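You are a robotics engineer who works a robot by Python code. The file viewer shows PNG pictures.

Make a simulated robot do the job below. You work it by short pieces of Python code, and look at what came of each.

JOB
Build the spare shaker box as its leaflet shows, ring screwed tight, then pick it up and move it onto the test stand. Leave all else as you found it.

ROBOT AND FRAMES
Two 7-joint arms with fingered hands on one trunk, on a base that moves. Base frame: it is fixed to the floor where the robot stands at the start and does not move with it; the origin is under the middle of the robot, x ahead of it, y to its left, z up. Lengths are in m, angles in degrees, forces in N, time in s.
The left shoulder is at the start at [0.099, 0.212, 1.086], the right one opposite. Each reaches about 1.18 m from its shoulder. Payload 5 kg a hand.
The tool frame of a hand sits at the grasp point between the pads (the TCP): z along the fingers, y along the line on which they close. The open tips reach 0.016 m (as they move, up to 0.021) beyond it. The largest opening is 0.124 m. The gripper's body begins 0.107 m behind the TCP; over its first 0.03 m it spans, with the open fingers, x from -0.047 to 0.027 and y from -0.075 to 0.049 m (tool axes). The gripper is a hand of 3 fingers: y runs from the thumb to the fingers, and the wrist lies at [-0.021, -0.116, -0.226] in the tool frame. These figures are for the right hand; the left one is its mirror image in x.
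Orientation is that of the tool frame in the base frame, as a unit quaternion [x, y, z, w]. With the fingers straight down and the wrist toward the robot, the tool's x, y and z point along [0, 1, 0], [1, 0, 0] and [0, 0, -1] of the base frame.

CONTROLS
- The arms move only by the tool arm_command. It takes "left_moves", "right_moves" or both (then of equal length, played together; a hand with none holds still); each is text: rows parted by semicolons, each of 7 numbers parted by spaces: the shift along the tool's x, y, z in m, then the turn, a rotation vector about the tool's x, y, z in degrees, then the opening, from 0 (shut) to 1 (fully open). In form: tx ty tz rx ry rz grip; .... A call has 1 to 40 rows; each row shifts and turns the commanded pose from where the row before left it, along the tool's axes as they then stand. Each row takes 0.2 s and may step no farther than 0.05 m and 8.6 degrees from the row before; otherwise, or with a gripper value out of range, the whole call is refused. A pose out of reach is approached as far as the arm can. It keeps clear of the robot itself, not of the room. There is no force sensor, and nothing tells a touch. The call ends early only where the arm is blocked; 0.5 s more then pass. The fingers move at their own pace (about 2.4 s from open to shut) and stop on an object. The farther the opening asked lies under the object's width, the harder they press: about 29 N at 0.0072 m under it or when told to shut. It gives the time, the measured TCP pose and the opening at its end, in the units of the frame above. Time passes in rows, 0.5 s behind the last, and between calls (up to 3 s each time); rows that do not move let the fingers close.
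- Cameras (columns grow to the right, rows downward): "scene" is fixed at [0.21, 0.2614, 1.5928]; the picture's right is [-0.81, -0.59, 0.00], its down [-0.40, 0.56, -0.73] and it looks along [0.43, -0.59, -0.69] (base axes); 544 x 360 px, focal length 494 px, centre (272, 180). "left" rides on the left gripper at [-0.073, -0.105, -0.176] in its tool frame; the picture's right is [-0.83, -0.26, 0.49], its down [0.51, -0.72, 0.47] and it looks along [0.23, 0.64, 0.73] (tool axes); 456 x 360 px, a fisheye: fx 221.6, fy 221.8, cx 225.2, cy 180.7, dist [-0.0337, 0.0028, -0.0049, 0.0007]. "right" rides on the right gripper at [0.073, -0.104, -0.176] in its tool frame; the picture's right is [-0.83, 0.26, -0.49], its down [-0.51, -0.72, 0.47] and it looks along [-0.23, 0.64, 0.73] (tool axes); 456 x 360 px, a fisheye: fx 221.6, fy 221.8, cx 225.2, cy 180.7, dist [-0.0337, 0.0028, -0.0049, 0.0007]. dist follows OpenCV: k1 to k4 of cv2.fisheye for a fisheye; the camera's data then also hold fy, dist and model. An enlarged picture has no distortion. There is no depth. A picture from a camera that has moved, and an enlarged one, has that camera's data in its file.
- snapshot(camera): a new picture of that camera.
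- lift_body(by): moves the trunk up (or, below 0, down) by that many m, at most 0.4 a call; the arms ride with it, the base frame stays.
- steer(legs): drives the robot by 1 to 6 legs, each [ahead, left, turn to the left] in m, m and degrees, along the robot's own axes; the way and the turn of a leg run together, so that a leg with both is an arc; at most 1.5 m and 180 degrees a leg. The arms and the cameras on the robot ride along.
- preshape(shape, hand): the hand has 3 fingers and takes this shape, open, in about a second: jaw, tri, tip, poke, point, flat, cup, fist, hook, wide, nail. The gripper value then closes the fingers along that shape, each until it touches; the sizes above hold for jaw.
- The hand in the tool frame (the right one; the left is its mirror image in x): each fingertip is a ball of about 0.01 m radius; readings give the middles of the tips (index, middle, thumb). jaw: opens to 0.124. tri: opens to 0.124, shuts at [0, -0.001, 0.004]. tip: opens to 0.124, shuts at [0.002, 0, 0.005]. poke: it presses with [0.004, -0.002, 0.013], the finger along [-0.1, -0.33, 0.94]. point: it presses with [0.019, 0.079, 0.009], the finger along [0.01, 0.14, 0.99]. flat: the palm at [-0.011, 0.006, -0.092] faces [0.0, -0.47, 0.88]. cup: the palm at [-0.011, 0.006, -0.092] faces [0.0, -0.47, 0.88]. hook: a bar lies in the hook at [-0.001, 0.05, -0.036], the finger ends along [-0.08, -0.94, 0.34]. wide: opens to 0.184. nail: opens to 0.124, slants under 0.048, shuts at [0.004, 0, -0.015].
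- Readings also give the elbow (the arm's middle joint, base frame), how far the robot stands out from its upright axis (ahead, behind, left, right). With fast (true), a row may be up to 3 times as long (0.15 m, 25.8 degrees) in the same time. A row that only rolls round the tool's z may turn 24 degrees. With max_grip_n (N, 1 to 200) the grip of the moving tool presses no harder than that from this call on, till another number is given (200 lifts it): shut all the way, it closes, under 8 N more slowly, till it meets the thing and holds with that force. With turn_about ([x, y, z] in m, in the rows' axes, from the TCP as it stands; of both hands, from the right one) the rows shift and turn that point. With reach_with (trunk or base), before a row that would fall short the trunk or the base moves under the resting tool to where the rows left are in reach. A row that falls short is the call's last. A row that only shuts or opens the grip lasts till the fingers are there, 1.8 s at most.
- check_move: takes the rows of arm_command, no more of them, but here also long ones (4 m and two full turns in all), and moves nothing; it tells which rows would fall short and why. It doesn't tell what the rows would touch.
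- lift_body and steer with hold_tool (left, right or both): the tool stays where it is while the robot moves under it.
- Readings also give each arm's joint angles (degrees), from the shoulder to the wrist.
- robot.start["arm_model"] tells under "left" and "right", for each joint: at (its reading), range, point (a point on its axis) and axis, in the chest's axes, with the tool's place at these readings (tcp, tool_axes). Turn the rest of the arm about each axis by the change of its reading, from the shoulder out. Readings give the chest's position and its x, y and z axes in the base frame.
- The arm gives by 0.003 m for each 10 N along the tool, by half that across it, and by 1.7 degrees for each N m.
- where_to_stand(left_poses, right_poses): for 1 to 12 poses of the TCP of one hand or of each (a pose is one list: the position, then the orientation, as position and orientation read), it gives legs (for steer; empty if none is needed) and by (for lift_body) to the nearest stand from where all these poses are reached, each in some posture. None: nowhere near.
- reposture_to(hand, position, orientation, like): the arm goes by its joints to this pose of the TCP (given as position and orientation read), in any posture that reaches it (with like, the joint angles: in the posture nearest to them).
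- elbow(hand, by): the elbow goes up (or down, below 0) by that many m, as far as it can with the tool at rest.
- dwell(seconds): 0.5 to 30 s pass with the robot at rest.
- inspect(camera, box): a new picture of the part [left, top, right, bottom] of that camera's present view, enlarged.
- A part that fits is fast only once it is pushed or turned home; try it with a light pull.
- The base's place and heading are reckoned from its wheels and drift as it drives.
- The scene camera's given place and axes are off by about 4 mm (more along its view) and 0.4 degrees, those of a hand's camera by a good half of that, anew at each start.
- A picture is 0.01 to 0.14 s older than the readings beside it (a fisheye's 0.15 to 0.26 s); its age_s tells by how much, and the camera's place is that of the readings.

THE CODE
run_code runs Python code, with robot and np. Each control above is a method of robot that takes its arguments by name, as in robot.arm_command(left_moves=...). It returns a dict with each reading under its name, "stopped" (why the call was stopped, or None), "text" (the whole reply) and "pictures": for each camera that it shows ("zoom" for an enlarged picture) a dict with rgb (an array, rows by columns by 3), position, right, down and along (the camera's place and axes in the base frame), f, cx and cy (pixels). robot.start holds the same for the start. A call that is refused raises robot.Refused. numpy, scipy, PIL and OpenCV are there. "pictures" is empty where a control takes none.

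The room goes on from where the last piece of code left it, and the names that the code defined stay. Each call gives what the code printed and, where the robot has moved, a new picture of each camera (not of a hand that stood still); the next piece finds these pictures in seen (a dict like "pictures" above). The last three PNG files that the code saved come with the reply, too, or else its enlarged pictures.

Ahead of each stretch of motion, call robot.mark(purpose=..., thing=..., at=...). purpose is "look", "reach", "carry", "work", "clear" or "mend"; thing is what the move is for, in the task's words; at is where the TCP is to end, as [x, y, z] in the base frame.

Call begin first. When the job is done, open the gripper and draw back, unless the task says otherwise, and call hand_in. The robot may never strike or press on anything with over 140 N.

Request:
begin()

```text
The code runs in /workdir/runs/start0.
time_s: 0.0
left_position: [0.7235, -0.0612, 1.0653]
left_orientation: [0.706, 0.708, 0.0, -0.001]
left_finger_gap: 0.1238
left_shape: jaw
left_fingertips: [[-0.009, 0.0713, 0.004], [0.0159, 0.0724, 0.0045], [0.0001, -0.0723, 0.0019]]
left_joint angles: [118.8, 17.4, -55.1, 107.3, 51.2, -115.2, 67.5]
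left_elbow: [0.5637, 0.3267, 1.0493]
right_position: [0.355, -0.5414, 1.0624]
right_orientation: [0.707, 0.707, 0.001, 0.001]
right_finger_gap: 0.1239
right_shape: jaw
right_fingertips: [[0.0085, 0.071, 0.0038], [-0.0156, 0.0715, 0.0044], [0.0007, -0.0721, 0.0023]]
right_joint angles: [-0.7, 62.6, 91.2, 133.8, 95.5, -106.3, 17.1]
right_elbow: [-0.0159, -0.6517, 0.9348]
trunk travel left (down, up): [-0.275, 0.288]
robot x, y, heading: [0.0, 0.0014, -0.0]
stands out: [0.82, 0.297, 0.411, 0.725]
chest position: [0.0832, 0.0005, 1.0981]
chest axes: [[0.8074, 0.0, -0.59], [0.0, 1.0, 0.0], [0.59, 0.0, 0.8074]]
at 0 s; pictures: scene, right, left
```

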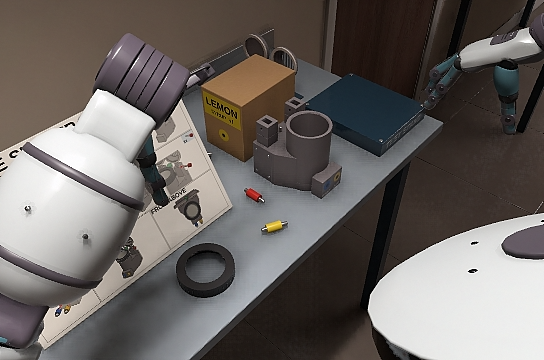

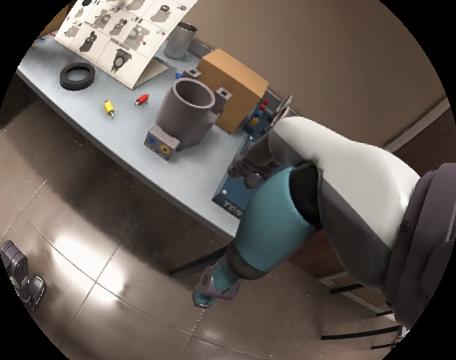

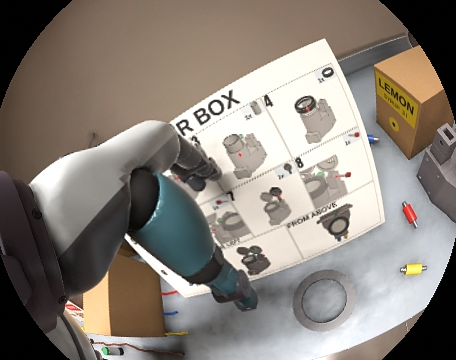

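```python
import numpy as np, cv2
from PIL import Image
print(robot.start.keys())
for k,v in robot.start['pictures'].items():
    print(k,{a:(b if a!='rgb' else b.shape) for a,b in v.items()})
print(robot.start['arm_model'])
r=robot.inspect(camera='left', box=[150,30,400,290])
print(r['text'])
r=robot.inspect(camera='scene', box=[170,20,370,220])
r=robot.inspect(camera='right', box=[20,0,300,200])
```

```text
dict_keys(['stopped', 'text', 'time_s', 'left_position', 'left_orientation', 'left_finger_gap', 'left_shape', 'left_fingertips', 'left_joint angles', 'left_elbow', 'right_position', 'right_orientation', 'right_finger_gap', 'right_shape', 'right_fingertips', 'right_joint angles', 'right_elbow', 'trunk travel left (down, up)', 'robot x, y, heading', 'stands out', 'chest position', 'chest axes', 'pictures', 'arm_model'])
scene {'position': array([0.21  , 0.2614, 1.5928]), 'right': array([-0.8102, -0.5861,  0.    ]), 'down': array([-0.4026,  0.5565, -0.7268]), 'along': array([ 0.426 , -0.5889, -0.6869]), 'f': 494.5, 'cx': 272.0, 'cy': 180.0, 'age_s': 0.105, 'rgb': (360, 544, 3)}
right {'position': array([ 0.2511, -0.469 ,  1.237 ]), 'right': array([ 0.261 , -0.8293,  0.494 ]), 'down': array([-0.7206, -0.5079, -0.472 ]), 'along': array([ 0.6424, -0.2328, -0.7302]), 'f': 221.6, 'cx': 225.2, 'cy': 180.7, 'fy': 221.8, 'dist': array([-0.0337,  0.0028, -0.0049,  0.0007]), 'model': 'fisheye', 'age_s': 0.16, 'rgb': (360, 456, 3)}
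left {'position': array([ 0.6187, -0.1355,  1.2418]), 'right': array([-0.2611, -0.8302, -0.4925]), 'down': array([-0.7214,  0.5068, -0.4719]), 'along': array([ 0.6414,  0.232 , -0.7313]), 'f': 221.6, 'cx': 225.2, 'cy': 180.7, 'fy': 221.8, 'dist': array([-0.0337,  0.0028, -0.0049,  0.0007]), 'model': 'fisheye', 'age_s': 0.26, 'rgb': (360, 456, 3)}
{'left': {'at': [118.77, 17.38, -55.1, 107.3, 51.24, -115.17, 67.48], 'range': [[-66.0, 170.0], [-23.0, 147.0], [-147.0, 147.0], [2.0, 144.0], [-164.0, 164.0], [-115.0, 115.0], [-172.0, 172.0]], 'point': [[0.02, 0.1279, 0.0], [0.02, 0.2117, 0.0], [0.14, 0.2546, 0.0659], [0.418, 0.3266, 0.242], [0.4027, 0.2103, 0.3286], [0.3107, -0.0408, 0.4652], [0.3633, -0.0408, 0.4493]], 'axis': [[0.0, -1.0, 0.0], [-0.4813, 0.0, 0.8766], [-0.8365, -0.2988, -0.4593], [0.5446, -0.5461, -0.6366], [0.3065, 0.8361, -0.4549], [-0.2678, -0.3829, -0.8841], [-0.9571, 0.0, 0.2899]], 'slides': [False, False, False, False, False, False, False], 'tcp': [0.5372, -0.0621, 0.3514], 'tool_axes': [[0.0, 1.0, 0.0], [0.8075, 0.0, 0.5899], [0.5899, 0.0, -0.8075]]}, 'right': {'at': [-0.66, 62.6, 91.19, 133.84, 95.5, -106.31, 17.12], 'range': [[-66.0, 170.0], [-23.0, 147.0], [-147.0, 147.0], [2.0, 144.0], [-164.0, 164.0], [-115.0, 115.0], [-172.0, 172.0]], 'point': [[0.02, -0.128, 0.0], [0.02, -0.2117, 0.0], [0.0192, -0.3392, -0.0661], [0.0171, -0.653, -0.1883], [0.0161, -0.6474, -0.0426], [0.0149, -0.5624, 0.2454], [0.0676, -0.5625, 0.2295]], 'axis': [[0.0, -1.0, 0.0], [-0.9999, 0.0, 0.0114], [-0.0053, -0.8878, -0.4602], [-0.9999, 0.0096, -0.007], [-0.004, 0.283, 0.9591], [0.0846, -0.9556, 0.2823], [0.9574, -0.0005, -0.2886]], 'slides': [False, False, False, False, False, False, False], 'tcp': [0.2416, -0.5412, 0.1319], 'tool_axes': [[0.0003, 1.0, -0.0005], [0.8067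, 0.0, 0.591], [0.591, -0.0006, -0.8067]]}}
1.03 times; it has an f, cx and cy of its own
at 0 s; pictures: 002_zoom.png, 003_zoom.png, 004_zoom.png
```

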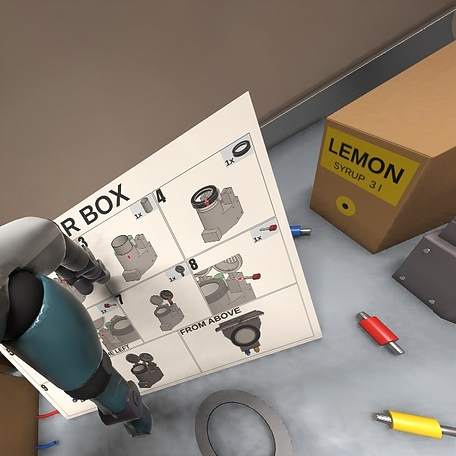

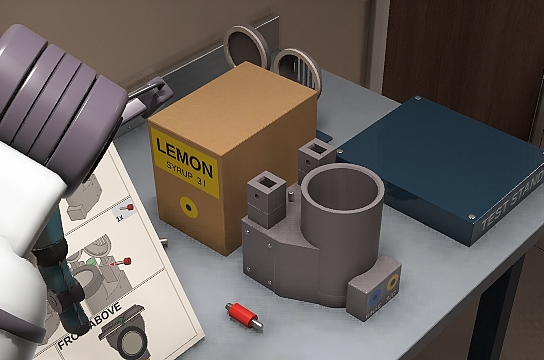

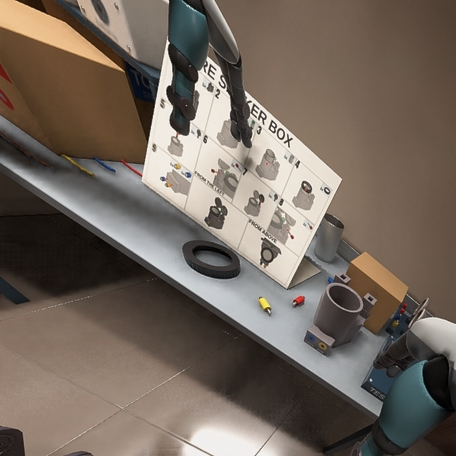

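```python
r=robot.inspect(camera='left', box=[255,60,350,155])
r=robot.inspect(camera='left', box=[195,95,285,185])
r=robot.inspect(camera='left', box=[280,125,375,215])
```

```text
at 0 s; pictures: 005_zoom.png, 006_zoom.png, 007_zoom.png
```

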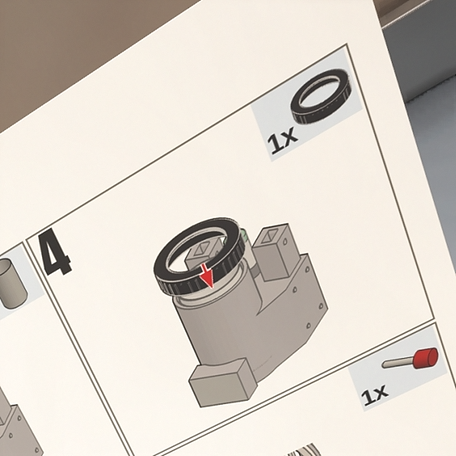

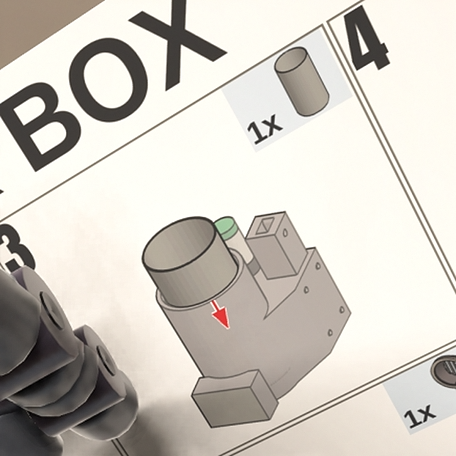

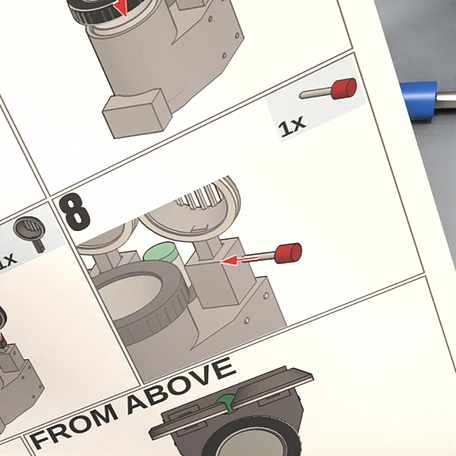

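```python
r=robot.inspect(camera='left', box=[230,155,310,235])
r=robot.inspect(camera='left', box=[290,185,380,265])
r=robot.inspect(camera='left', box=[200,195,300,295])
```

```text
at 0 s; pictures: 008_zoom.png, 009_zoom.png, 010_zoom.png
```

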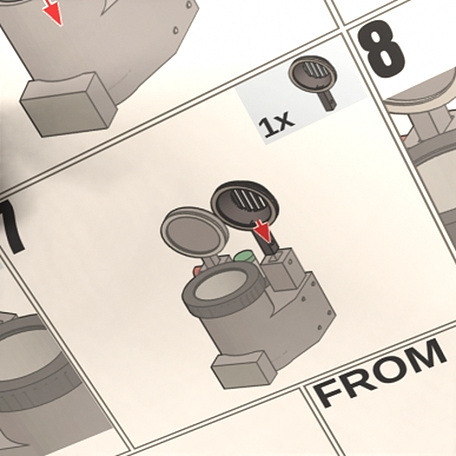

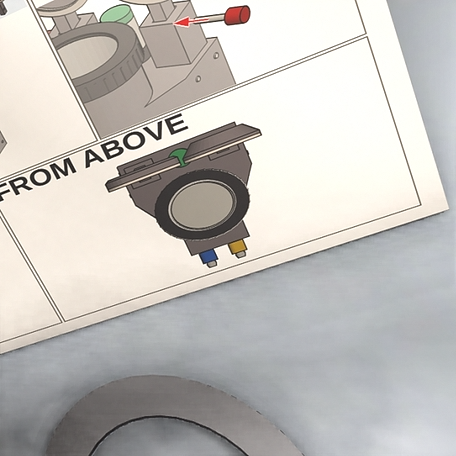

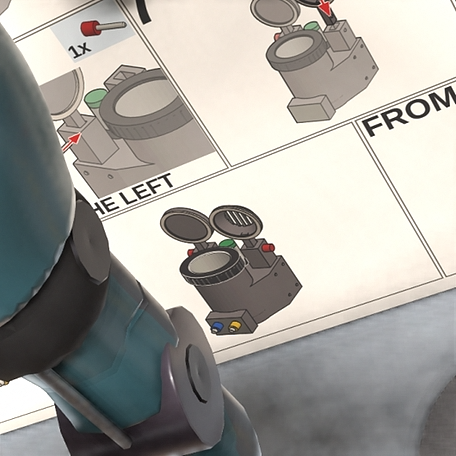

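```python
r=robot.inspect(camera='scene', box=[240,90,350,205])
r=robot.inspect(camera='right', box=[160,10,300,150])
r=robot.inspect(camera='scene', box=[0,200,240,360])
```

```text
at 0 s; pictures: 011_zoom.png, 012_zoom.png, 013_zoom.png
```

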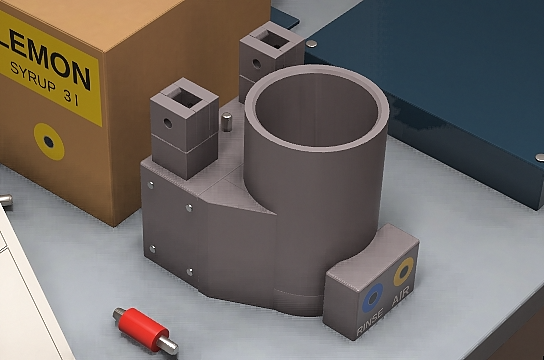

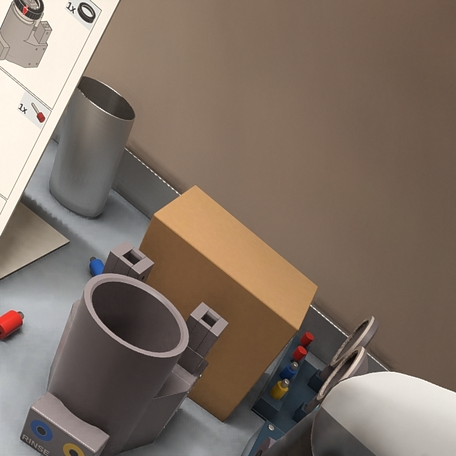

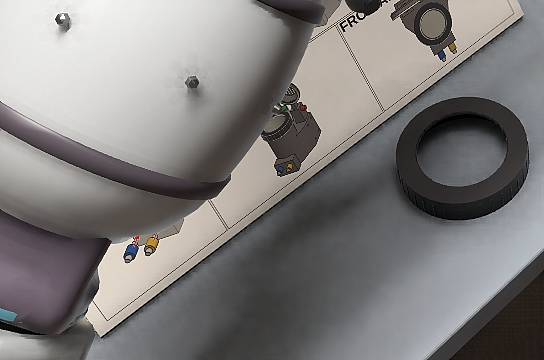

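```python
r=robot.inspect(camera='right', box=[55,0,135,70])
r=robot.inspect(camera='right', box=[225,80,305,160])
r=robot.inspect(camera='scene', box=[180,20,310,110])
```

```text
at 0 s; pictures: 014_zoom.png, 015_zoom.png, 016_zoom.png
```

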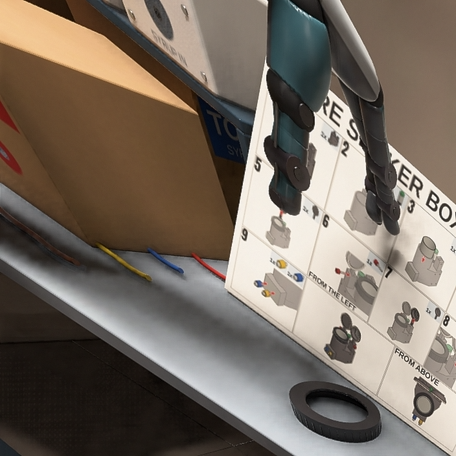

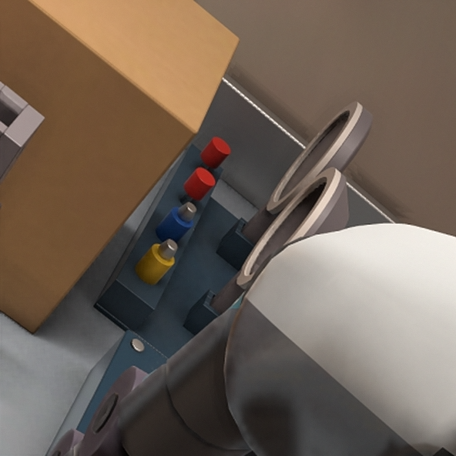

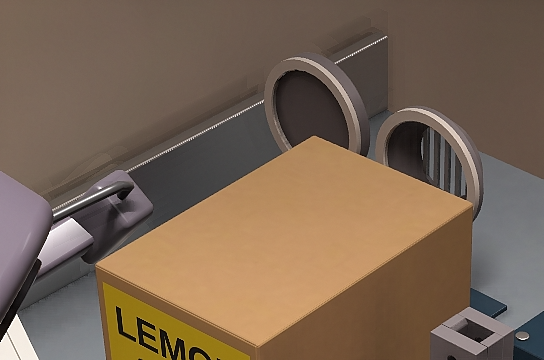

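```python
r=robot.inspect(camera='left', box=[70,240,230,360])
r=robot.inspect(camera='right', box=[0,0,100,100])
r=robot.inspect(camera='left', box=[340,30,456,200])
```

```text
at 0 s; pictures: 017_zoom.png, 018_zoom.png, 019_zoom.png
```

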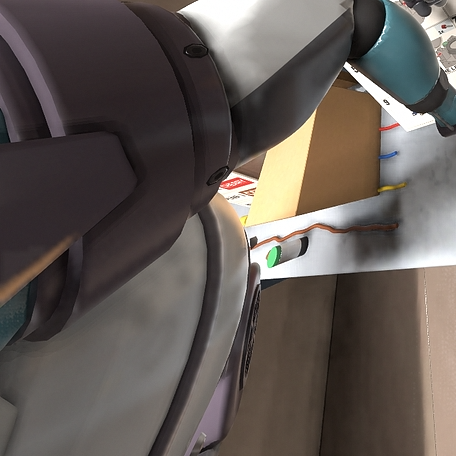

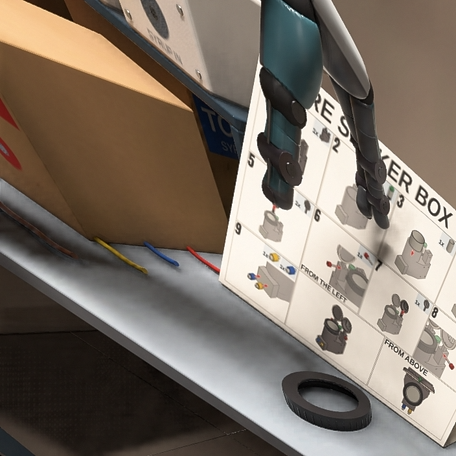

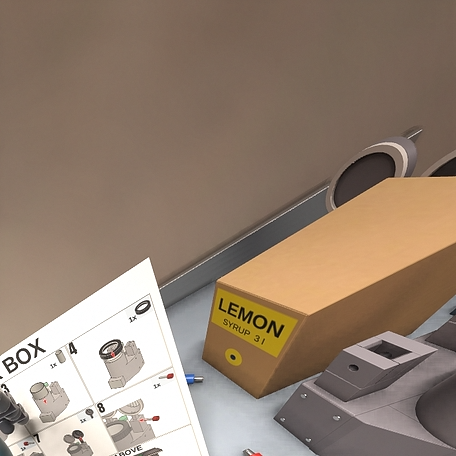

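```python
from scipy.spatial.transform import Rotation as Rot, Slerp
np.set_printoptions(precision=4,suppress=True,linewidth=160)
def ray(p,u,v):
    if p.get('model')=='fisheye':
        K=np.array([[p['f'],0,p['cx']],[0,p['fy'],p['cy']],[0,0,1]])
        x=(u-p['cx'])/p['f']; y=(v-p['cy'])/p['fy']
        td=np.hypot(x,y); th=td; k=p['dist']
        for _ in range(30):
            f=th*(1+k[0]*th**2+k[1]*th**4+k[2]*th**6+k[3]*th**8)-td
            df=1+3*k[0]*th**2+5*k[1]*th**4+7*k[2]*th**6+9*k[3]*th**8
            th-=f/df
        s=np.sin(th)/max(td,1e-9)
        d=np.array([x*s,y*s,np.cos(th)])
    else:
        d=np.array([(u-p['cx'])/p['f'],(v-p['cy'])/p.get('fy',p['f']),1.0])
    w=d[0]*np.array(p['right'])+d[1]*np.array(p['down'])+d[2]*np.array(p['along'])
    return np.array(p['position'],float), w/np.linalg.norm(w)
def proj(p,X):
    X=np.atleast_2d(np.array(X,float))-np.array(p['position'])
    c=np.stack([X@np.array(p['right']),X@np.array(p['down']),X@np.array(p['along'])],1)
    if p.get('model')=='fisheye':
        r=np.hypot(c[:,0],c[:,1]); th=np.arctan2(r,c[:,2]); k=p['dist']
        td=th*(1+k[0]*th**2+k[1]*th**4+k[2]*th**6+k[3]*th**8)
        o=np.stack([p['cx']+p['f']*td*c[:,0]/np.maximum(r,1e-9),p['cy']+p['fy']*td*c[:,1]/np.maximum(r,1e-9)],1)
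    else:
        o=np.stack([p['cx']+p['f']*c[:,0]/c[:,2],p['cy']+p.get('fy',p['f'])*c[:,1]/c[:,2]],1)
    return o if len(o)>1 else o[0]
def tri(*obs):
    A=np.zeros((3,3));b=np.zeros(3);rs=[]
    for p,u,v in obs:
        o,d=ray(p,u,v);M=np.eye(3)-np.outer(d,d);A+=M;b+=M@o;rs.append((o,M))
    X=np.linalg.solve(A,b)
    return X,np.array([np.linalg.norm(M@(X-o)) for o,M in rs])
def onz(p,u,v,z):
    o,d=ray(p,u,v);return o+d*(z-o[2])/d[2]
def onplane(p,u,v,P,n):
    o,d=ray(p,u,v);n=np.array(n,float);return o+d*((np.array(P)-o)@n)/(d@n)
Z={}
def zoom(name,cam,box,save=True,up=2):
    r=robot.inspect(camera=cam,box=[int(round(b)) for b in box]); p=r['pictures']['zoom']
    p=dict(p)
    if up!=1:
        p['rgb']=cv2.resize(np.ascontiguousarray(p['rgb']),None,fx=up,fy=up,interpolation=cv2.INTER_CUBIC)
        p['f']=p['f']*up; 
        if 'fy' in p: p['fy']=p['fy']*up
        p['cx']=(p['cx']+0.5)*up-0.5 ; p['cy']=(p['cy']+0.5)*up-0.5
    Z[name]=p
    if save: Image.fromarray(p['rgb']).save(name+'.png')
    return p
S0=robot.start['pictures']
s,l,r_=S0['scene'],S0['left'],S0['right']
print('yellow',tri((s,274,227),(l,413,269),(r_,109,107)))
print('red',tri((s,254,195),(l,409,214),(r_,142,99)))
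print('ring',tri((s,205,266),(l,325,299),(r_,77,73)))
print('house top',tri((s,309,124),(r_,194,92)))
p=zoom('a','scene',[240,90,350,205]); print({k:v for k,v in p.items() if k!='rgb'})
p=zoom('b','right',[135,60,245,170]); print({k:v for k,v in p.items() if k!='rgb'})
```

```text
yellow (array([ 0.5846, -0.26  ,  0.862 ]), array([0.0026, 0.0006, 0.0022]))
red (array([ 0.669 , -0.3056,  0.8615]), array([0.002 , 0.0017, 0.0007]))
ring (array([ 0.6241, -0.1052,  0.8703]), array([0.0003, 0.0013, 0.0011]))
house top (array([ 0.6154, -0.425 ,  0.9963]), array([0., 0.]))
{'position': array([0.21  , 0.2614, 1.5928]), 'right': array([-0.8102, -0.5861,  0.    ]), 'down': array([-0.4026,  0.5565, -0.7268]), 'along': array([ 0.426 , -0.5889, -0.6869]), 'f': 3096.2, 'cx': 400.5, 'cy': 563.9, 'age_s': 0.105}
{'position': array([ 0.2511, -0.469 ,  1.237 ]), 'right': array([ 0.261 , -0.8293,  0.494 ]), 'down': array([-0.7206, -0.5079, -0.472 ]), 'along': array([ 0.6424, -0.2328, -0.7302]), 'f': 1486.6, 'cx': 748.7, 'cy': 983.7, 'age_s': 0.16}
at 0 s; pictures: a.png, b.png
```

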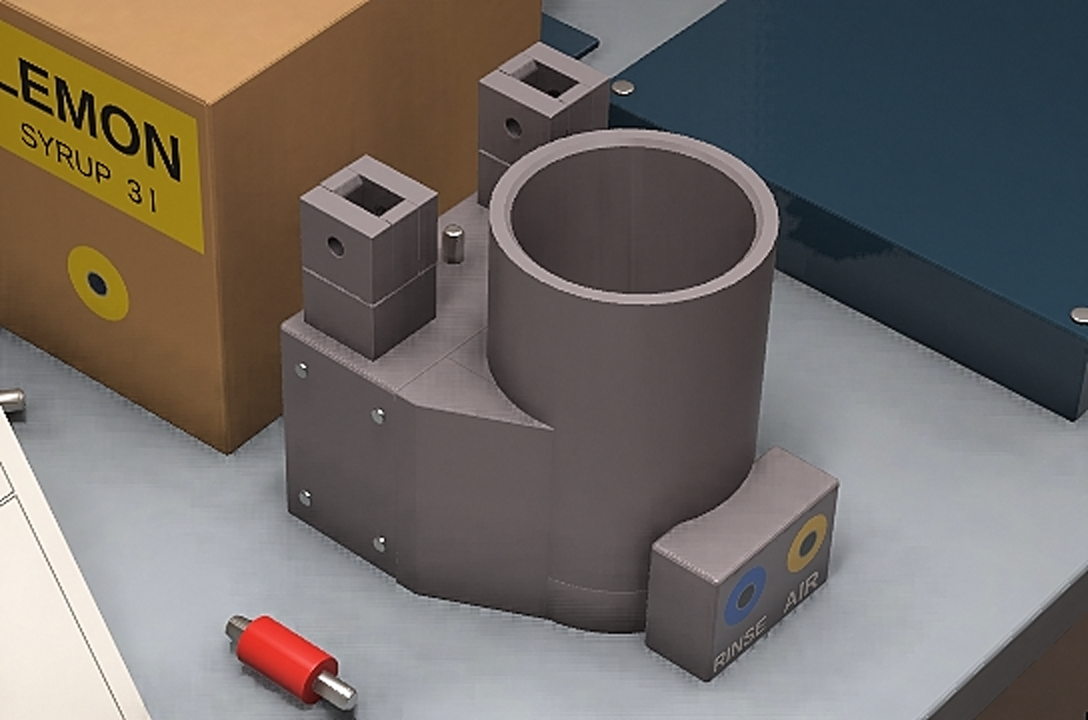

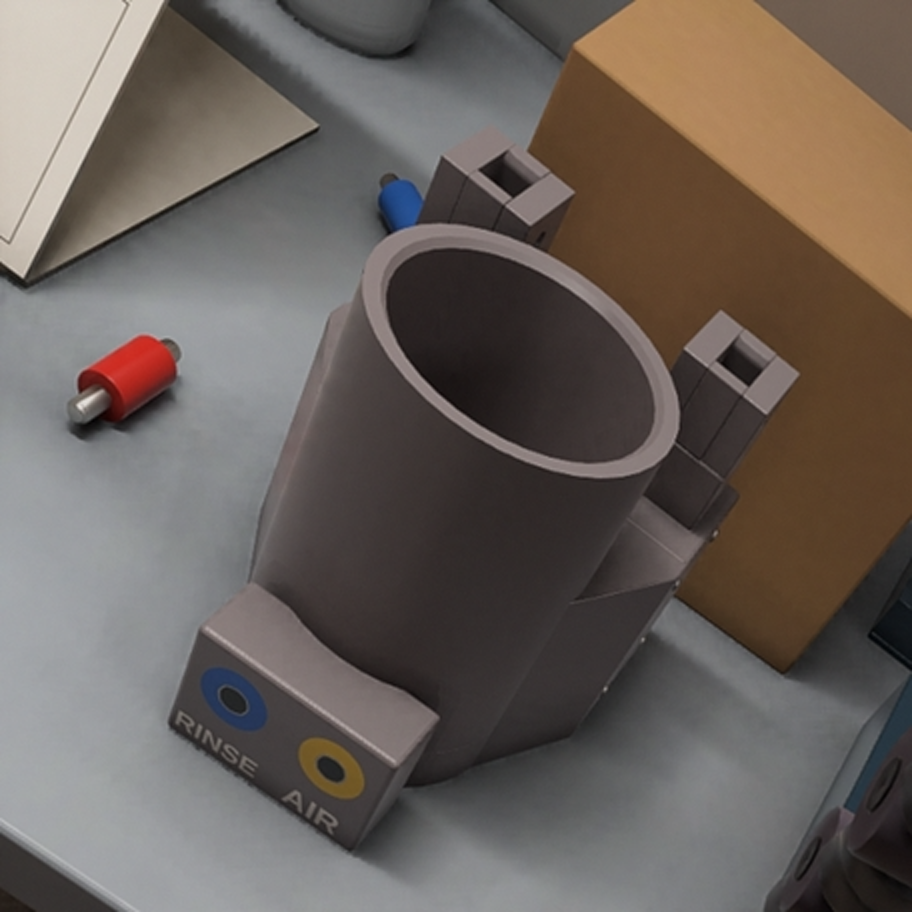

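```python
a,b=Z['a'],Z['b']
pts={'L++':((300,198),(492,127)),'L+-':((365,154),(574,190)),'L--':((438,192),(530,226)),'L-+':((373,237),(441,157)),
'R++':((478,80),(722,311)),'R+-':((541,41),(798,374)),'R--':((611,77),(765,415)),'R-+':((549,117),(684,349)),
'blue':((745,596),(233,700)),'yel':((807,543),(331,768)),'blk bot':((708,681),(168,722)),'blk top+':((716,581),(203,628)),'blk top-':((839,481),(395,765)),
'redplug':((287,660),(128,378))}
for k,(u,v) in pts.items():
    print(k,*tri((a,*u),(b,*v)))
p=zoom('c','right',[150,0,260,110])
p=zoom('d','right',[225,75,305,155])
p=zoom('e','scene',[190,20,320,130])
```

```text
L++ [ 0.7117 -0.3766  0.9897] [0.0001 0.0001]
L+- [ 0.7077 -0.4067  0.9912] [0.0001 0.0001]
L-- [ 0.6764 -0.4042  0.9908] [0. 0.]
L-+ [ 0.6798 -0.3731  0.9901] [0.0001 0.0001]
R++ [ 0.7019 -0.4634  0.9911] [0.0001 0.0001]
R+- [ 0.6965 -0.4935  0.9924] [0.0001 0.0001]
R-- [ 0.6658 -0.4904  0.9919] [0.0001 0.0001]
R-+ [ 0.6706 -0.4599  0.9909] [0.0002 0.0002]
blue [ 0.5505 -0.4026  0.8827] [0.0013 0.0013]
yel [ 0.5467 -0.4361  0.8836] [0.0014 0.0014]
blk bot [ 0.5529 -0.3866  0.8546] [0.0015 0.0015]
blk top+ [ 0.5535 -0.3873  0.8995] [0.0011 0.0011]
blk top- [ 0.5453 -0.4517  0.9012] [0.0015 0.0015]
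redplug [ 0.6683 -0.307   0.8606] [0.0008 0.0008]
at 0 s; pictures: c.png, d.png, e.png
```

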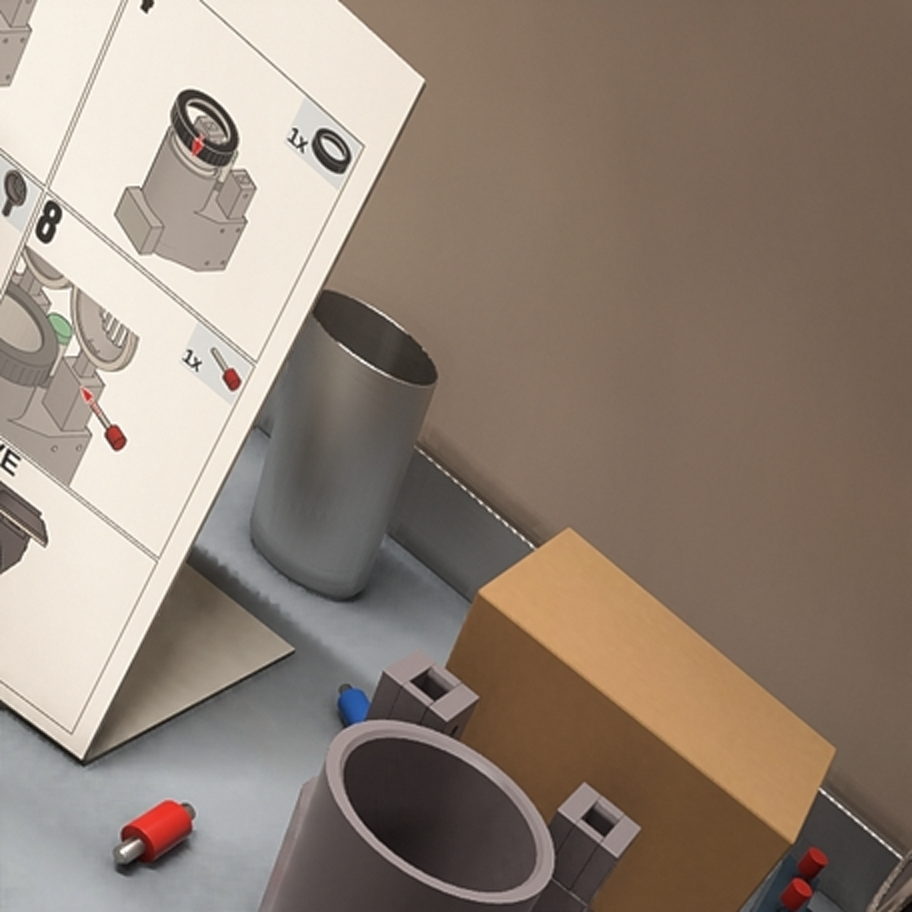

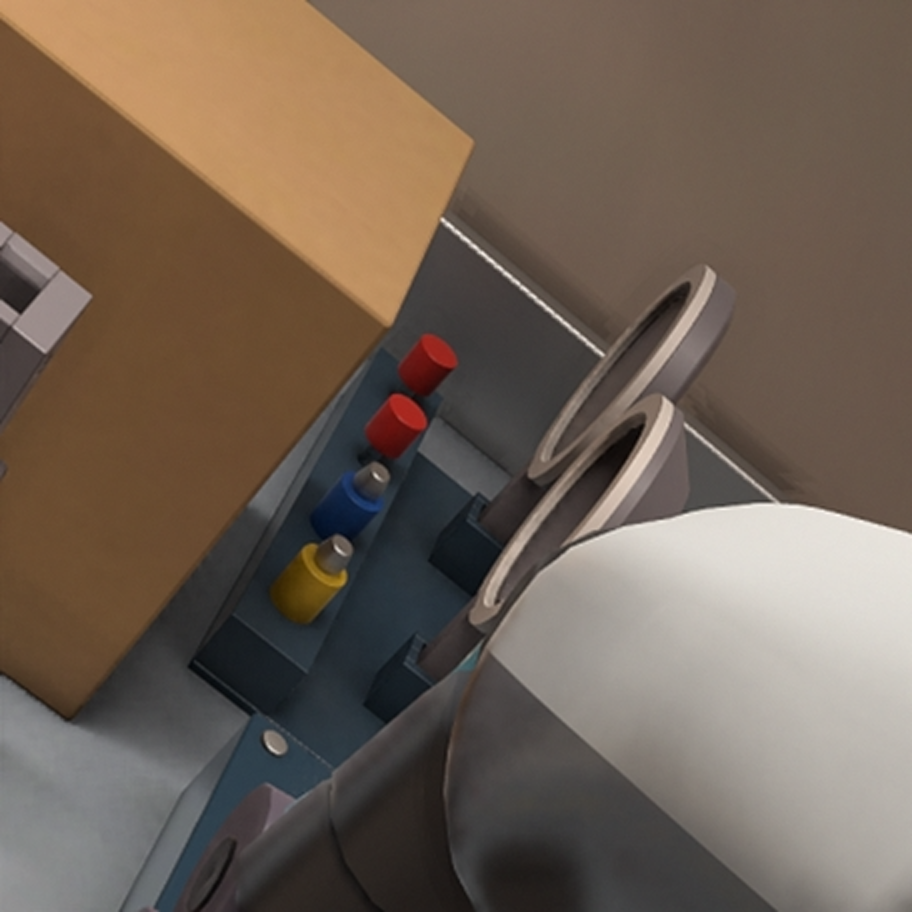

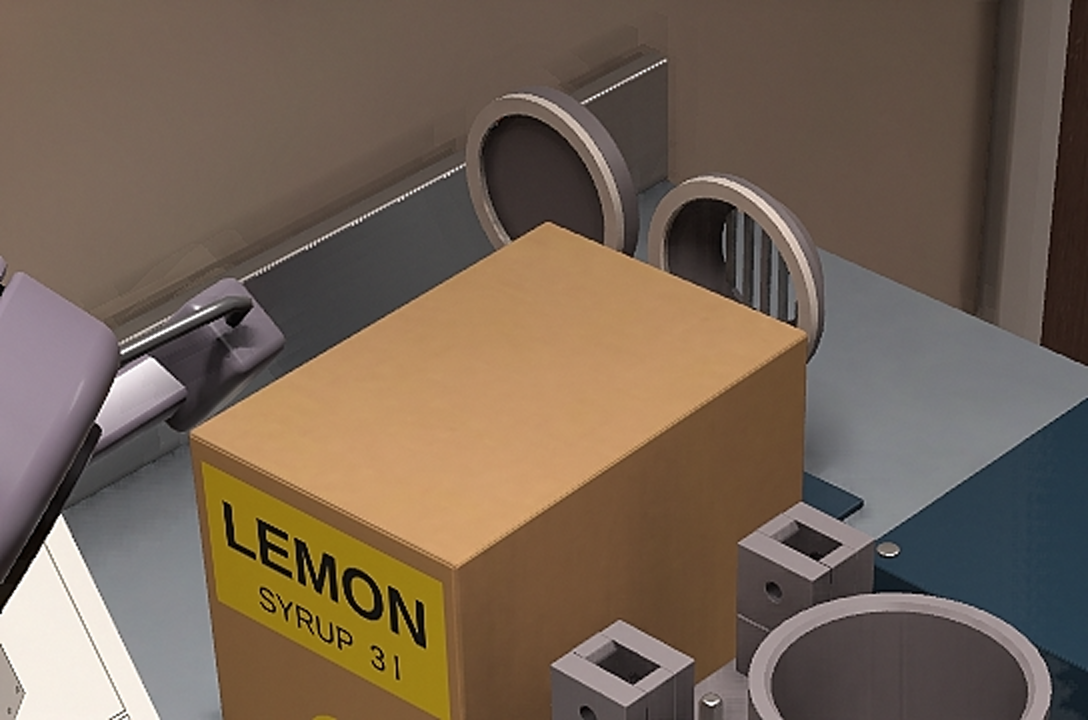

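```python
c,d,e=Z['c'],Z['d'],Z['e']
TZ=0.853
print('box top corners')
print(tri((c,570,527),(e,191,434)));print(tri((c,480,595),(e,457,567)));print(tri((d,474,141),(e,549,222)));print(tri((d,388,325),(e,806,334)))
print('box bot',onz(d,72,718,TZ),onz(a,228,454,TZ))
print('leaflet bot right',onz(c,86,764,TZ),'foot',onz(c,294,652,TZ))
print('leaflet top right',tri((c,425,82),(l,326,39)), tri((c,86,764),(l,384,224),(s,231,207)))
print('cup',onz(c,312,562,TZ), 'wall foot',onz(c,390,537,TZ),onz(d,440,418,TZ),onz(e,668,182,TZ))
print('mirror top',tri((d,712,270),(e,535,93)),tri((d,668,398),(e,722,177)))
print('rack',onz(d,190,665,TZ),onz(e,862,505,TZ))
for k,uv in dict(yel=(337,547),blue=(377,474),r1=(407,412),r2=(438,352)).items():
    print(k,[onz(d,*uv,z) for z in (0.90,0.92)])
print('stand',[onz(s,*uv,0.89) for uv in ((351,74),(304,104),(381,141),(424,106))],onz(s,381,156,TZ))
print('leaflet bot left',onz(s,44,349,TZ))
print('table edge',onz(s,200,355,TZ),onz(s,442,122,TZ))
print('green',onz(l,113,352,0.865))
p=zoom('f','left',[80,300,170,360])
```

```text
box top corners
(array([ 0.8699, -0.3895,  1.0073]), array([0.0002, 0.0002]))
(array([ 0.7529, -0.383 ,  1.0056]), array([0.0002, 0.0002]))
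(array([ 0.8551, -0.565 ,  1.0098]), array([0.0005, 0.0005]))
(array([ 0.7389, -0.5577,  1.0086]), array([0.0003, 0.0003]))
box bot [ 0.7466 -0.5601  0.853 ] [ 0.7532 -0.3832  0.853 ]
leaflet bot right [ 0.6904 -0.2597  0.853 ] foot [ 0.8766 -0.278   0.853 ]
leaflet top right (array([ 0.836 , -0.2731,  1.1159]), array([0.0007, 0.0007])) (array([ 0.6885, -0.2576,  0.8528]), array([0.0027, 0.0034, 0.0012]))
cup [ 0.9757 -0.2415  0.853 ] wall foot [ 1.0699 -0.2572  0.853 ] [ 1.0338 -0.6505  0.853 ] [ 1.007  -0.8501  0.853 ]
mirror top (array([ 0.9371, -0.6631,  0.9939]), array([0.0012, 0.0012])) (array([ 0.84 , -0.652,  0.994]), array([0.0007, 0.0007]))
rack [ 0.8024 -0.5888  0.853 ] [ 0.7885 -0.6807  0.853 ]
yel [array([ 0.8302, -0.6057,  0.9   ]), array([ 0.7959, -0.5976,  0.92  ])]
blue [array([ 0.8812, -0.6116,  0.9   ]), array([ 0.8438, -0.6031,  0.92  ])]
r1 [array([ 0.9272, -0.6157,  0.9   ]), array([ 0.8871, -0.607 ,  0.92  ])]
r2 [array([ 0.9767, -0.6208,  0.9   ]), array([ 0.9336, -0.6118,  0.92  ])]
stand [array([ 0.7166, -0.7996,  0.89  ]), array([ 0.742, -0.609,  0.89 ]), array([ 0.5216, -0.5892,  0.89  ]), array([ 0.4984, -0.7747,  0.89  ])] [ 0.5131 -0.5845  0.853 ]
leaflet bot left [0.7336 0.1598 0.853 ]
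table edge [0.5246 0.0211 0.853 ] [ 0.4494 -0.7907  0.853 ]
green [0.6158 0.4755 0.865 ]
at 0 s; pictures: f.png
```

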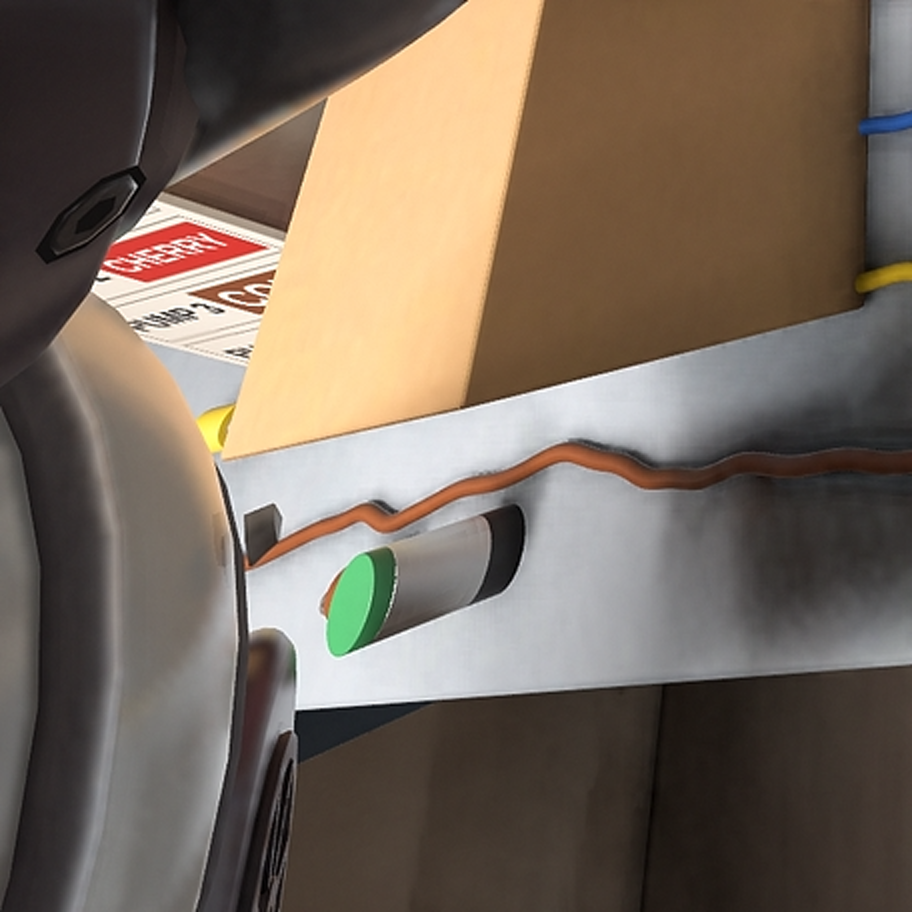

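```python
f=Z['f']
P=onz(f,865,305,TZ);print('carton corner',P)
o,dd=ray(f,465,408); t=((P-o)[:2]@dd[:2])/(dd[:2]@dd[:2]); T=o+t*dd; print('top',T, 'far',onz(f,225,458,T[2]))
G=onz(f,500,552,TZ);print('green base',G)
o,dd=ray(f,352,604); t=((G-o)[:2]@dd[:2])/(dd[:2]@dd[:2]); print('green top',o+t*dd)
print(proj(r_,[[0.735,0.16,0.853],[0.87,0.14,1.116],[0.7,0.05,0.9]]))
p=zoom('g','right',[70,18,105,53])
p=zoom('h','right',[80,0,120,36])
p=zoom('i','scene',[40,270,110,340])
```

```text
carton corner [0.6503 0.2434 0.853 ]
top [0.6498 0.2434 1.0051] far [0.6621 0.3622 1.0051]
green base [0.6178 0.4483 0.853 ]
green top [0.6183 0.4483 0.9088]
[[ 54.5827  38.5669]
 [102.3718 -32.1357]
 [ 65.7835  38.3384]]
at 0 s; pictures: g.png, h.png, i.png
```

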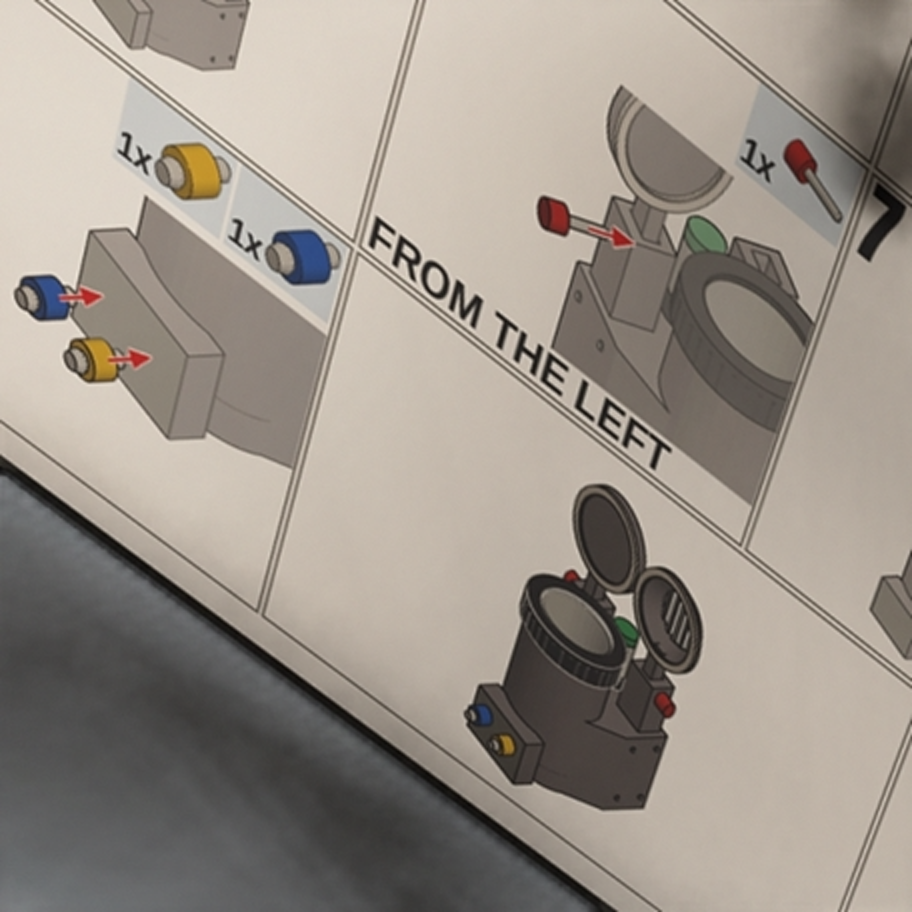

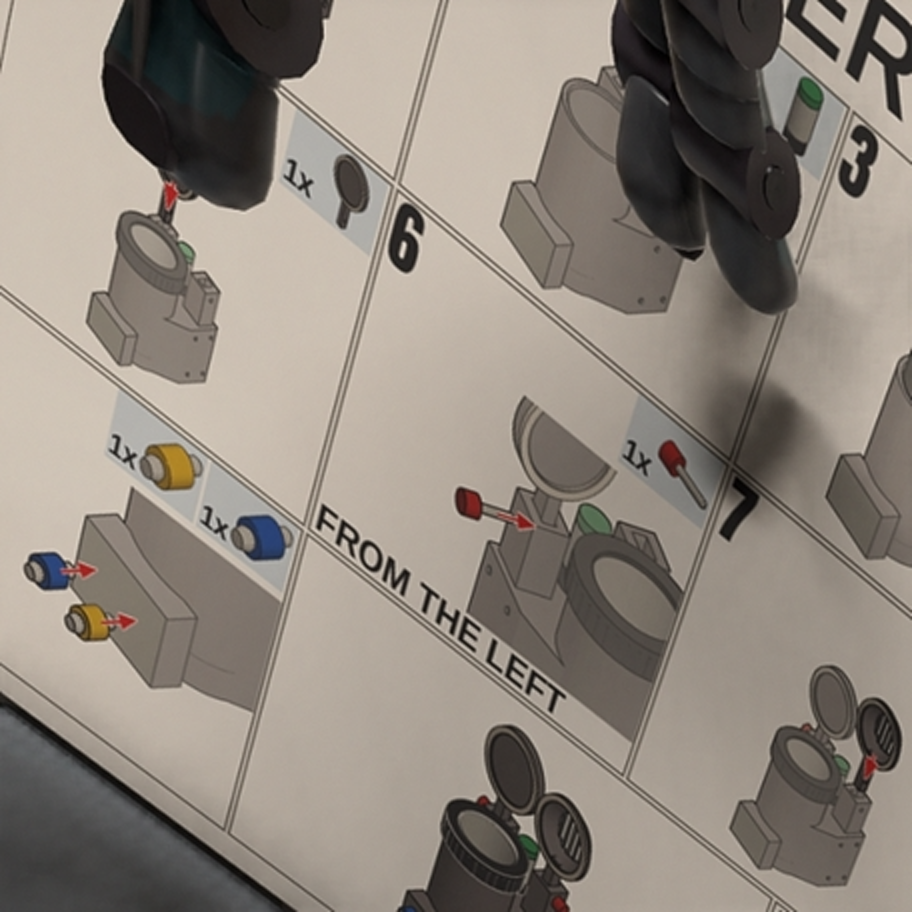

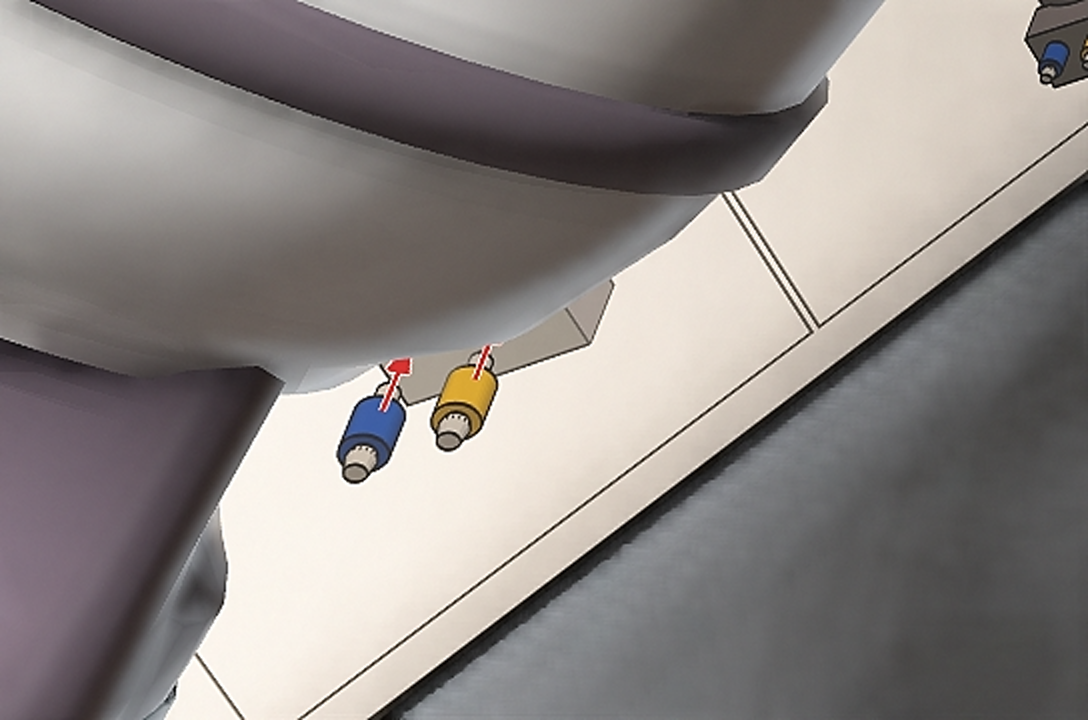

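```python
from scipy.optimize import least_squares
AM=robot.start['arm_model']
ST=dict(robot.start)
def fk(hand,q,chest=None,full=False):
    m=AM[hand]; R=np.eye(3); t=np.zeros(3); pts=[]
    for i in range(7):
        ax=np.array(m['axis'][i]);ax/=np.linalg.norm(ax); p=np.array(m['point'][i])
        pts.append(R@p+t)
        Ri=Rot.from_rotvec(ax*np.radians(q[i]-m['at'][i])).as_matrix()
        t=R@(p-Ri@p)+t; R=R@Ri
    cp,cR=chest if chest is not None else getchest()
    T=np.array(m['tool_axes']).T
    P=cp+cR@(R@np.array(m['tcp'])+t); Q=cR@R@T
    if full: return P,Q,[cp+cR@p for p in pts]
    return P,Q
def getchest(st=None):
    st=st or ST
    return np.array(st['chest position']),np.array(st['chest axes']).T
for h in ('left','right'):
    P,Q,pts=fk(h,ST[h+'_joint angles'],full=True); print(P,Q,np.array(pts),sep='\n')
```

```text
[ 0.7245 -0.0612  1.0652]
[[-0.0013  1.      0.0008]
 [ 1.      0.0013  0.0002]
 [ 0.0002  0.0008 -1.    ]]
[[ 0.0993  0.1284  1.0863]
 [ 0.0993  0.2122  1.0863]
 [ 0.2351  0.2551  1.0688]
 [ 0.5635  0.3273  1.0471]
 [ 0.6022  0.211   1.1261]
 [ 0.6085 -0.0401  1.2906]
 [ 0.6416 -0.0401  1.2468]]
[ 0.3561 -0.5409  1.062 ]
[[ 0.0001  1.      0.0009]
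 [ 1.     -0.0002 -0.0003]
 [-0.0002  0.0009 -1.    ]]
[[ 0.0993 -0.1275  1.0863]
 [ 0.0993 -0.2112  1.0863]
 [ 0.0597 -0.3387  1.0334]
 [-0.0142 -0.6525  0.9361]
 [ 0.071  -0.647   1.0542]
 [ 0.2401 -0.5622  1.2874]
 [ 0.2733 -0.5623  1.2435]]
at 0 s; pictures: none, as the robot has not moved
```

```python
CMD={}
def meas(h,st=None):
    st=st or ST
    return np.array(st[h+'_position'],float),Rot.from_quat(st[h+'_orientation']).as_matrix()
def sync(h=None):
    for k in ([h] if h else ['left','right']):
        P,R=meas(k); g=CMD.get(k,{}).get('g',1.0); CMD[k]=dict(p=P,R=R,g=g)
def upd(r):
    for k,v in r.items():
        if k not in('pictures',): ST[k]=v
    if r.get('stopped'): print('STOPPED:',r['stopped'])
    return r
def show(h=None):
    for k in ([h] if h else ['left','right']):
        P,R=meas(k); c=CMD[k]
        print(k,'p',P,'err mm',(P-c['p'])*1000,'rot err',np.degrees(Rot.from_matrix(R@c['R'].T).as_rotvec()).round(2),'gap',ST[k+'_finger_gap'],'q',ST[k+'_joint angles'],'elbow',ST[k+'_elbow'])
sync()
robot.mark(purpose='reach',thing='green-capped part of the shaker box',at=[0.618,0.448,0.90])
r=upd(robot.lift_body(by=0.2,hold_tool='both'))
print(r['text']); show()
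```

```text
time_s: 3.8
left_position: [0.7241, -0.0625, 1.0643]
left_orientation: [0.706, 0.708, 0.0, -0.001]
left_finger_gap: 0.1238
left_shape: jaw
left_fingertips: [[-0.009, 0.0713, 0.004], [0.0159, 0.0724, 0.0045], [0.0001, -0.0723, 0.0019]]
left_joint angles: [94.8, 22.7, -67.8, 107.4, 41.0, -98.7, 70.3]
left_elbow: [0.4936, 0.3639, 1.1526]
right_position: [0.3555, -0.542, 1.0624]
right_orientation: [0.707, 0.707, 0.001, 0.001]
right_finger_gap: 0.1237
right_shape: jaw
right_fingertips: [[0.0085, 0.071, 0.0038], [-0.0156, 0.0715, 0.0044], [0.0007, -0.0721, 0.0023]]
right_joint angles: [-11.7, 44.5, 65.7, 138.6, 73.1, -92.4, 5.4]
right_elbow: [-0.1101, -0.568, 1.0151]
trunk travel left (down, up): [-0.475, 0.088]
robot x, y, heading: [0.0, 0.0014, -0.0]
stands out: [0.819, 0.26, 0.448, 0.66]
chest position: [0.0417, -0.0005, 1.2922]
chest axes: [[0.9205, 0.0, -0.3908], [0.0, 1.0, 0.0], [0.3908, 0.0, 0.9205]]
left p [ 0.7241 -0.0625  1.0643] err mm [ 0.6 -1.3 -1. ] rot err [0. 0. 0.] gap 0.1238 q [94.8, 22.7, -67.8, 107.4, 41.0, -98.7, 70.3] elbow [0.4936, 0.3639, 1.1526]
right p [ 0.3555 -0.542   1.0624] err mm [ 0.5 -0.6  0. ] rot err [0. 0. 0.] gap 0.1237 q [-11.7, 44.5, 65.7, 138.6, 73.1, -92.4, 5.4] elbow [-0.1101, -0.568, 1.0151]
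at 4 s; pictures: scene
```

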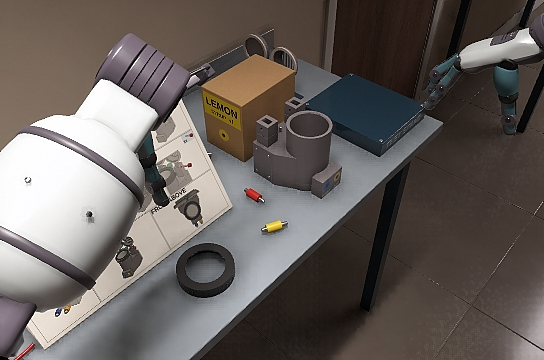

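```python
def Rd(yaw,tilt=0,roll=0):
    # fingers down, tool y toward azimuth yaw; tilt>0 swings tool z toward tool y (about tool x); roll about tool y
    a=np.radians(yaw); y=np.array([np.cos(a),np.sin(a),0]); z=np.array([0,0,-1.]); x=np.cross(y,z)
    R=np.stack([x,y,z],1)
    return R@Rot.from_euler('x',-tilt,degrees=True).as_matrix()@Rot.from_euler('y',roll,degrees=True).as_matrix()
def Rz(a): return Rot.from_euler('z',a,degrees=True).as_matrix()
def path(h,wps,v=0.04,w=7.0,n=None,blend=0.35,start=None):
    c=start or CMD[h]
    P=[c['p']];Rs=[c['R']];G=[c['g']]
    for wp in wps:
        wp=list(wp)+[None]*(3-len(wp))
        P.append(P[-1] if wp[0] is None else np.array(wp[0],float)); Rs.append(Rs[-1] if wp[1] is None else wp[1]); G.append(G[-1] if wp[2] is None else wp[2])
    d=[max(np.linalg.norm(P[i+1]-P[i])/v,np.degrees(Rot.from_matrix(Rs[i].T@Rs[i+1]).magnitude())/w,1e-3) for i in range(len(wps))]
    T=np.r_[0,np.cumsum(d)]
    sl=Slerp(T,Rot.from_matrix(Rs)); P=np.array(P)
    def lin(t): return np.array([np.interp(t,T,P[:,k]) for k in range(3)])
    def pos(t):
        for i in range(1,len(T)-1):
            b=min(d[i-1],d[i])*blend
            if b>1e-6 and abs(t-T[i])<b:
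                u=(t-T[i]+b)/(2*b); return (1-u)**2*lin(T[i]-b)+2*u*(1-u)*P[i]+u*u*lin(T[i]+b)
        return lin(t)
    L=T[-1]
    if n is None: n=max(1,int(np.ceil(L+(1.3 if L>2.5 else 0.3 if L>1 else 0))))
    wts=np.ones(n)
    if n>=4: wts[0]=0.45;wts[-1]=0.35; 
    if n>=6: wts[1]=0.85;wts[-2]=0.75
    ts=np.clip(np.cumsum(wts)/wts.sum()*L,0,L)
    return [(pos(t),sl([t]).as_matrix()[0],float(np.interp(t,T,G))) for t in ts]
def rows(h,poses,start=None):
    c=start or CMD[h]; p,R=c['p'],c['R']; out=[]
    for P,Q,g in poses:
        t=R.T@(P-p); rv=np.degrees(Rot.from_matrix(R.T@Q).as_rotvec())
        out.append('%.5f %.5f %.5f %.3f %.3f %.3f %.4f'%(*t,*rv,min(1,max(0,g)))); p,R=P,Q
    return '; '.join(out)
LAST={}
def run(left=None,right=None,quiet=False,**kw):
    n=max(len(x) for x in (left,right) if x)
    ps={}
    for h,x in (('left',left),('right',right)):
        if x: ps[h]=list(x)+[x[-1]]*(n-len(x))
    for i in range(0,n,40):
        args={h+'_moves':rows(h,x[i:i+40]) for h,x in ps.items()}
        r=upd(robot.arm_command(**args,**kw))
        for h,x in ps.items():
            P,Q,g=x[i:i+40][-1]; CMD[h]=dict(p=P,R=Q,g=g)
        LAST.update(r['pictures'])
        if r.get('stopped'):
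            print(r['text']); break
    if not quiet:
        for h in ps: show(h)
    return r
def go(h,wps,v=0.04,w=7.0,n=None,blend=0.35,**kw):
    return run(**{h:path(h,wps,v,w,n,blend)},**kw)
def chk(h,wps,**kw):
    ps=path(h,wps,**kw)
    if len(ps)>40: ps=ps[1::2]+[ps[-1]]
    r=robot.check_move(**{h+'_moves':rows(h,ps)}); print(r['text']); return r
def G(w): return w/0.124
wp=[([0.62,0.12,1.085],None,None),([0.585,0.42,1.07],Rd(0),G(0.07))]
chk('left',wp)
```

```text
every row is in reach
left fingertips at the last pose, as now bent (base frame): [[0.658, 0.41, 1.065], [0.659, 0.435, 1.064], [0.515, 0.42, 1.067]]
at 4 s; pictures: scene
```

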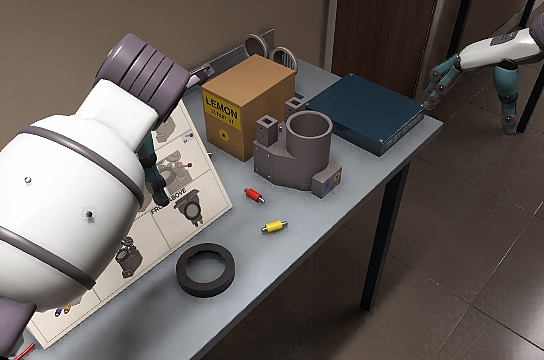

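```python
r=go('left',wp)
```

```text
left p [0.5861 0.4191 1.0683] err mm [ 1.1 -0.9 -1.7] rot err [0.08 0.08 0.16] gap 0.0678 q [75.8, 88.8, -51.1, 127.7, 65.8, -63.6, 44.2] elbow [0.1046, 0.6889, 1.2795]
at 7 s; pictures: scene, left
```

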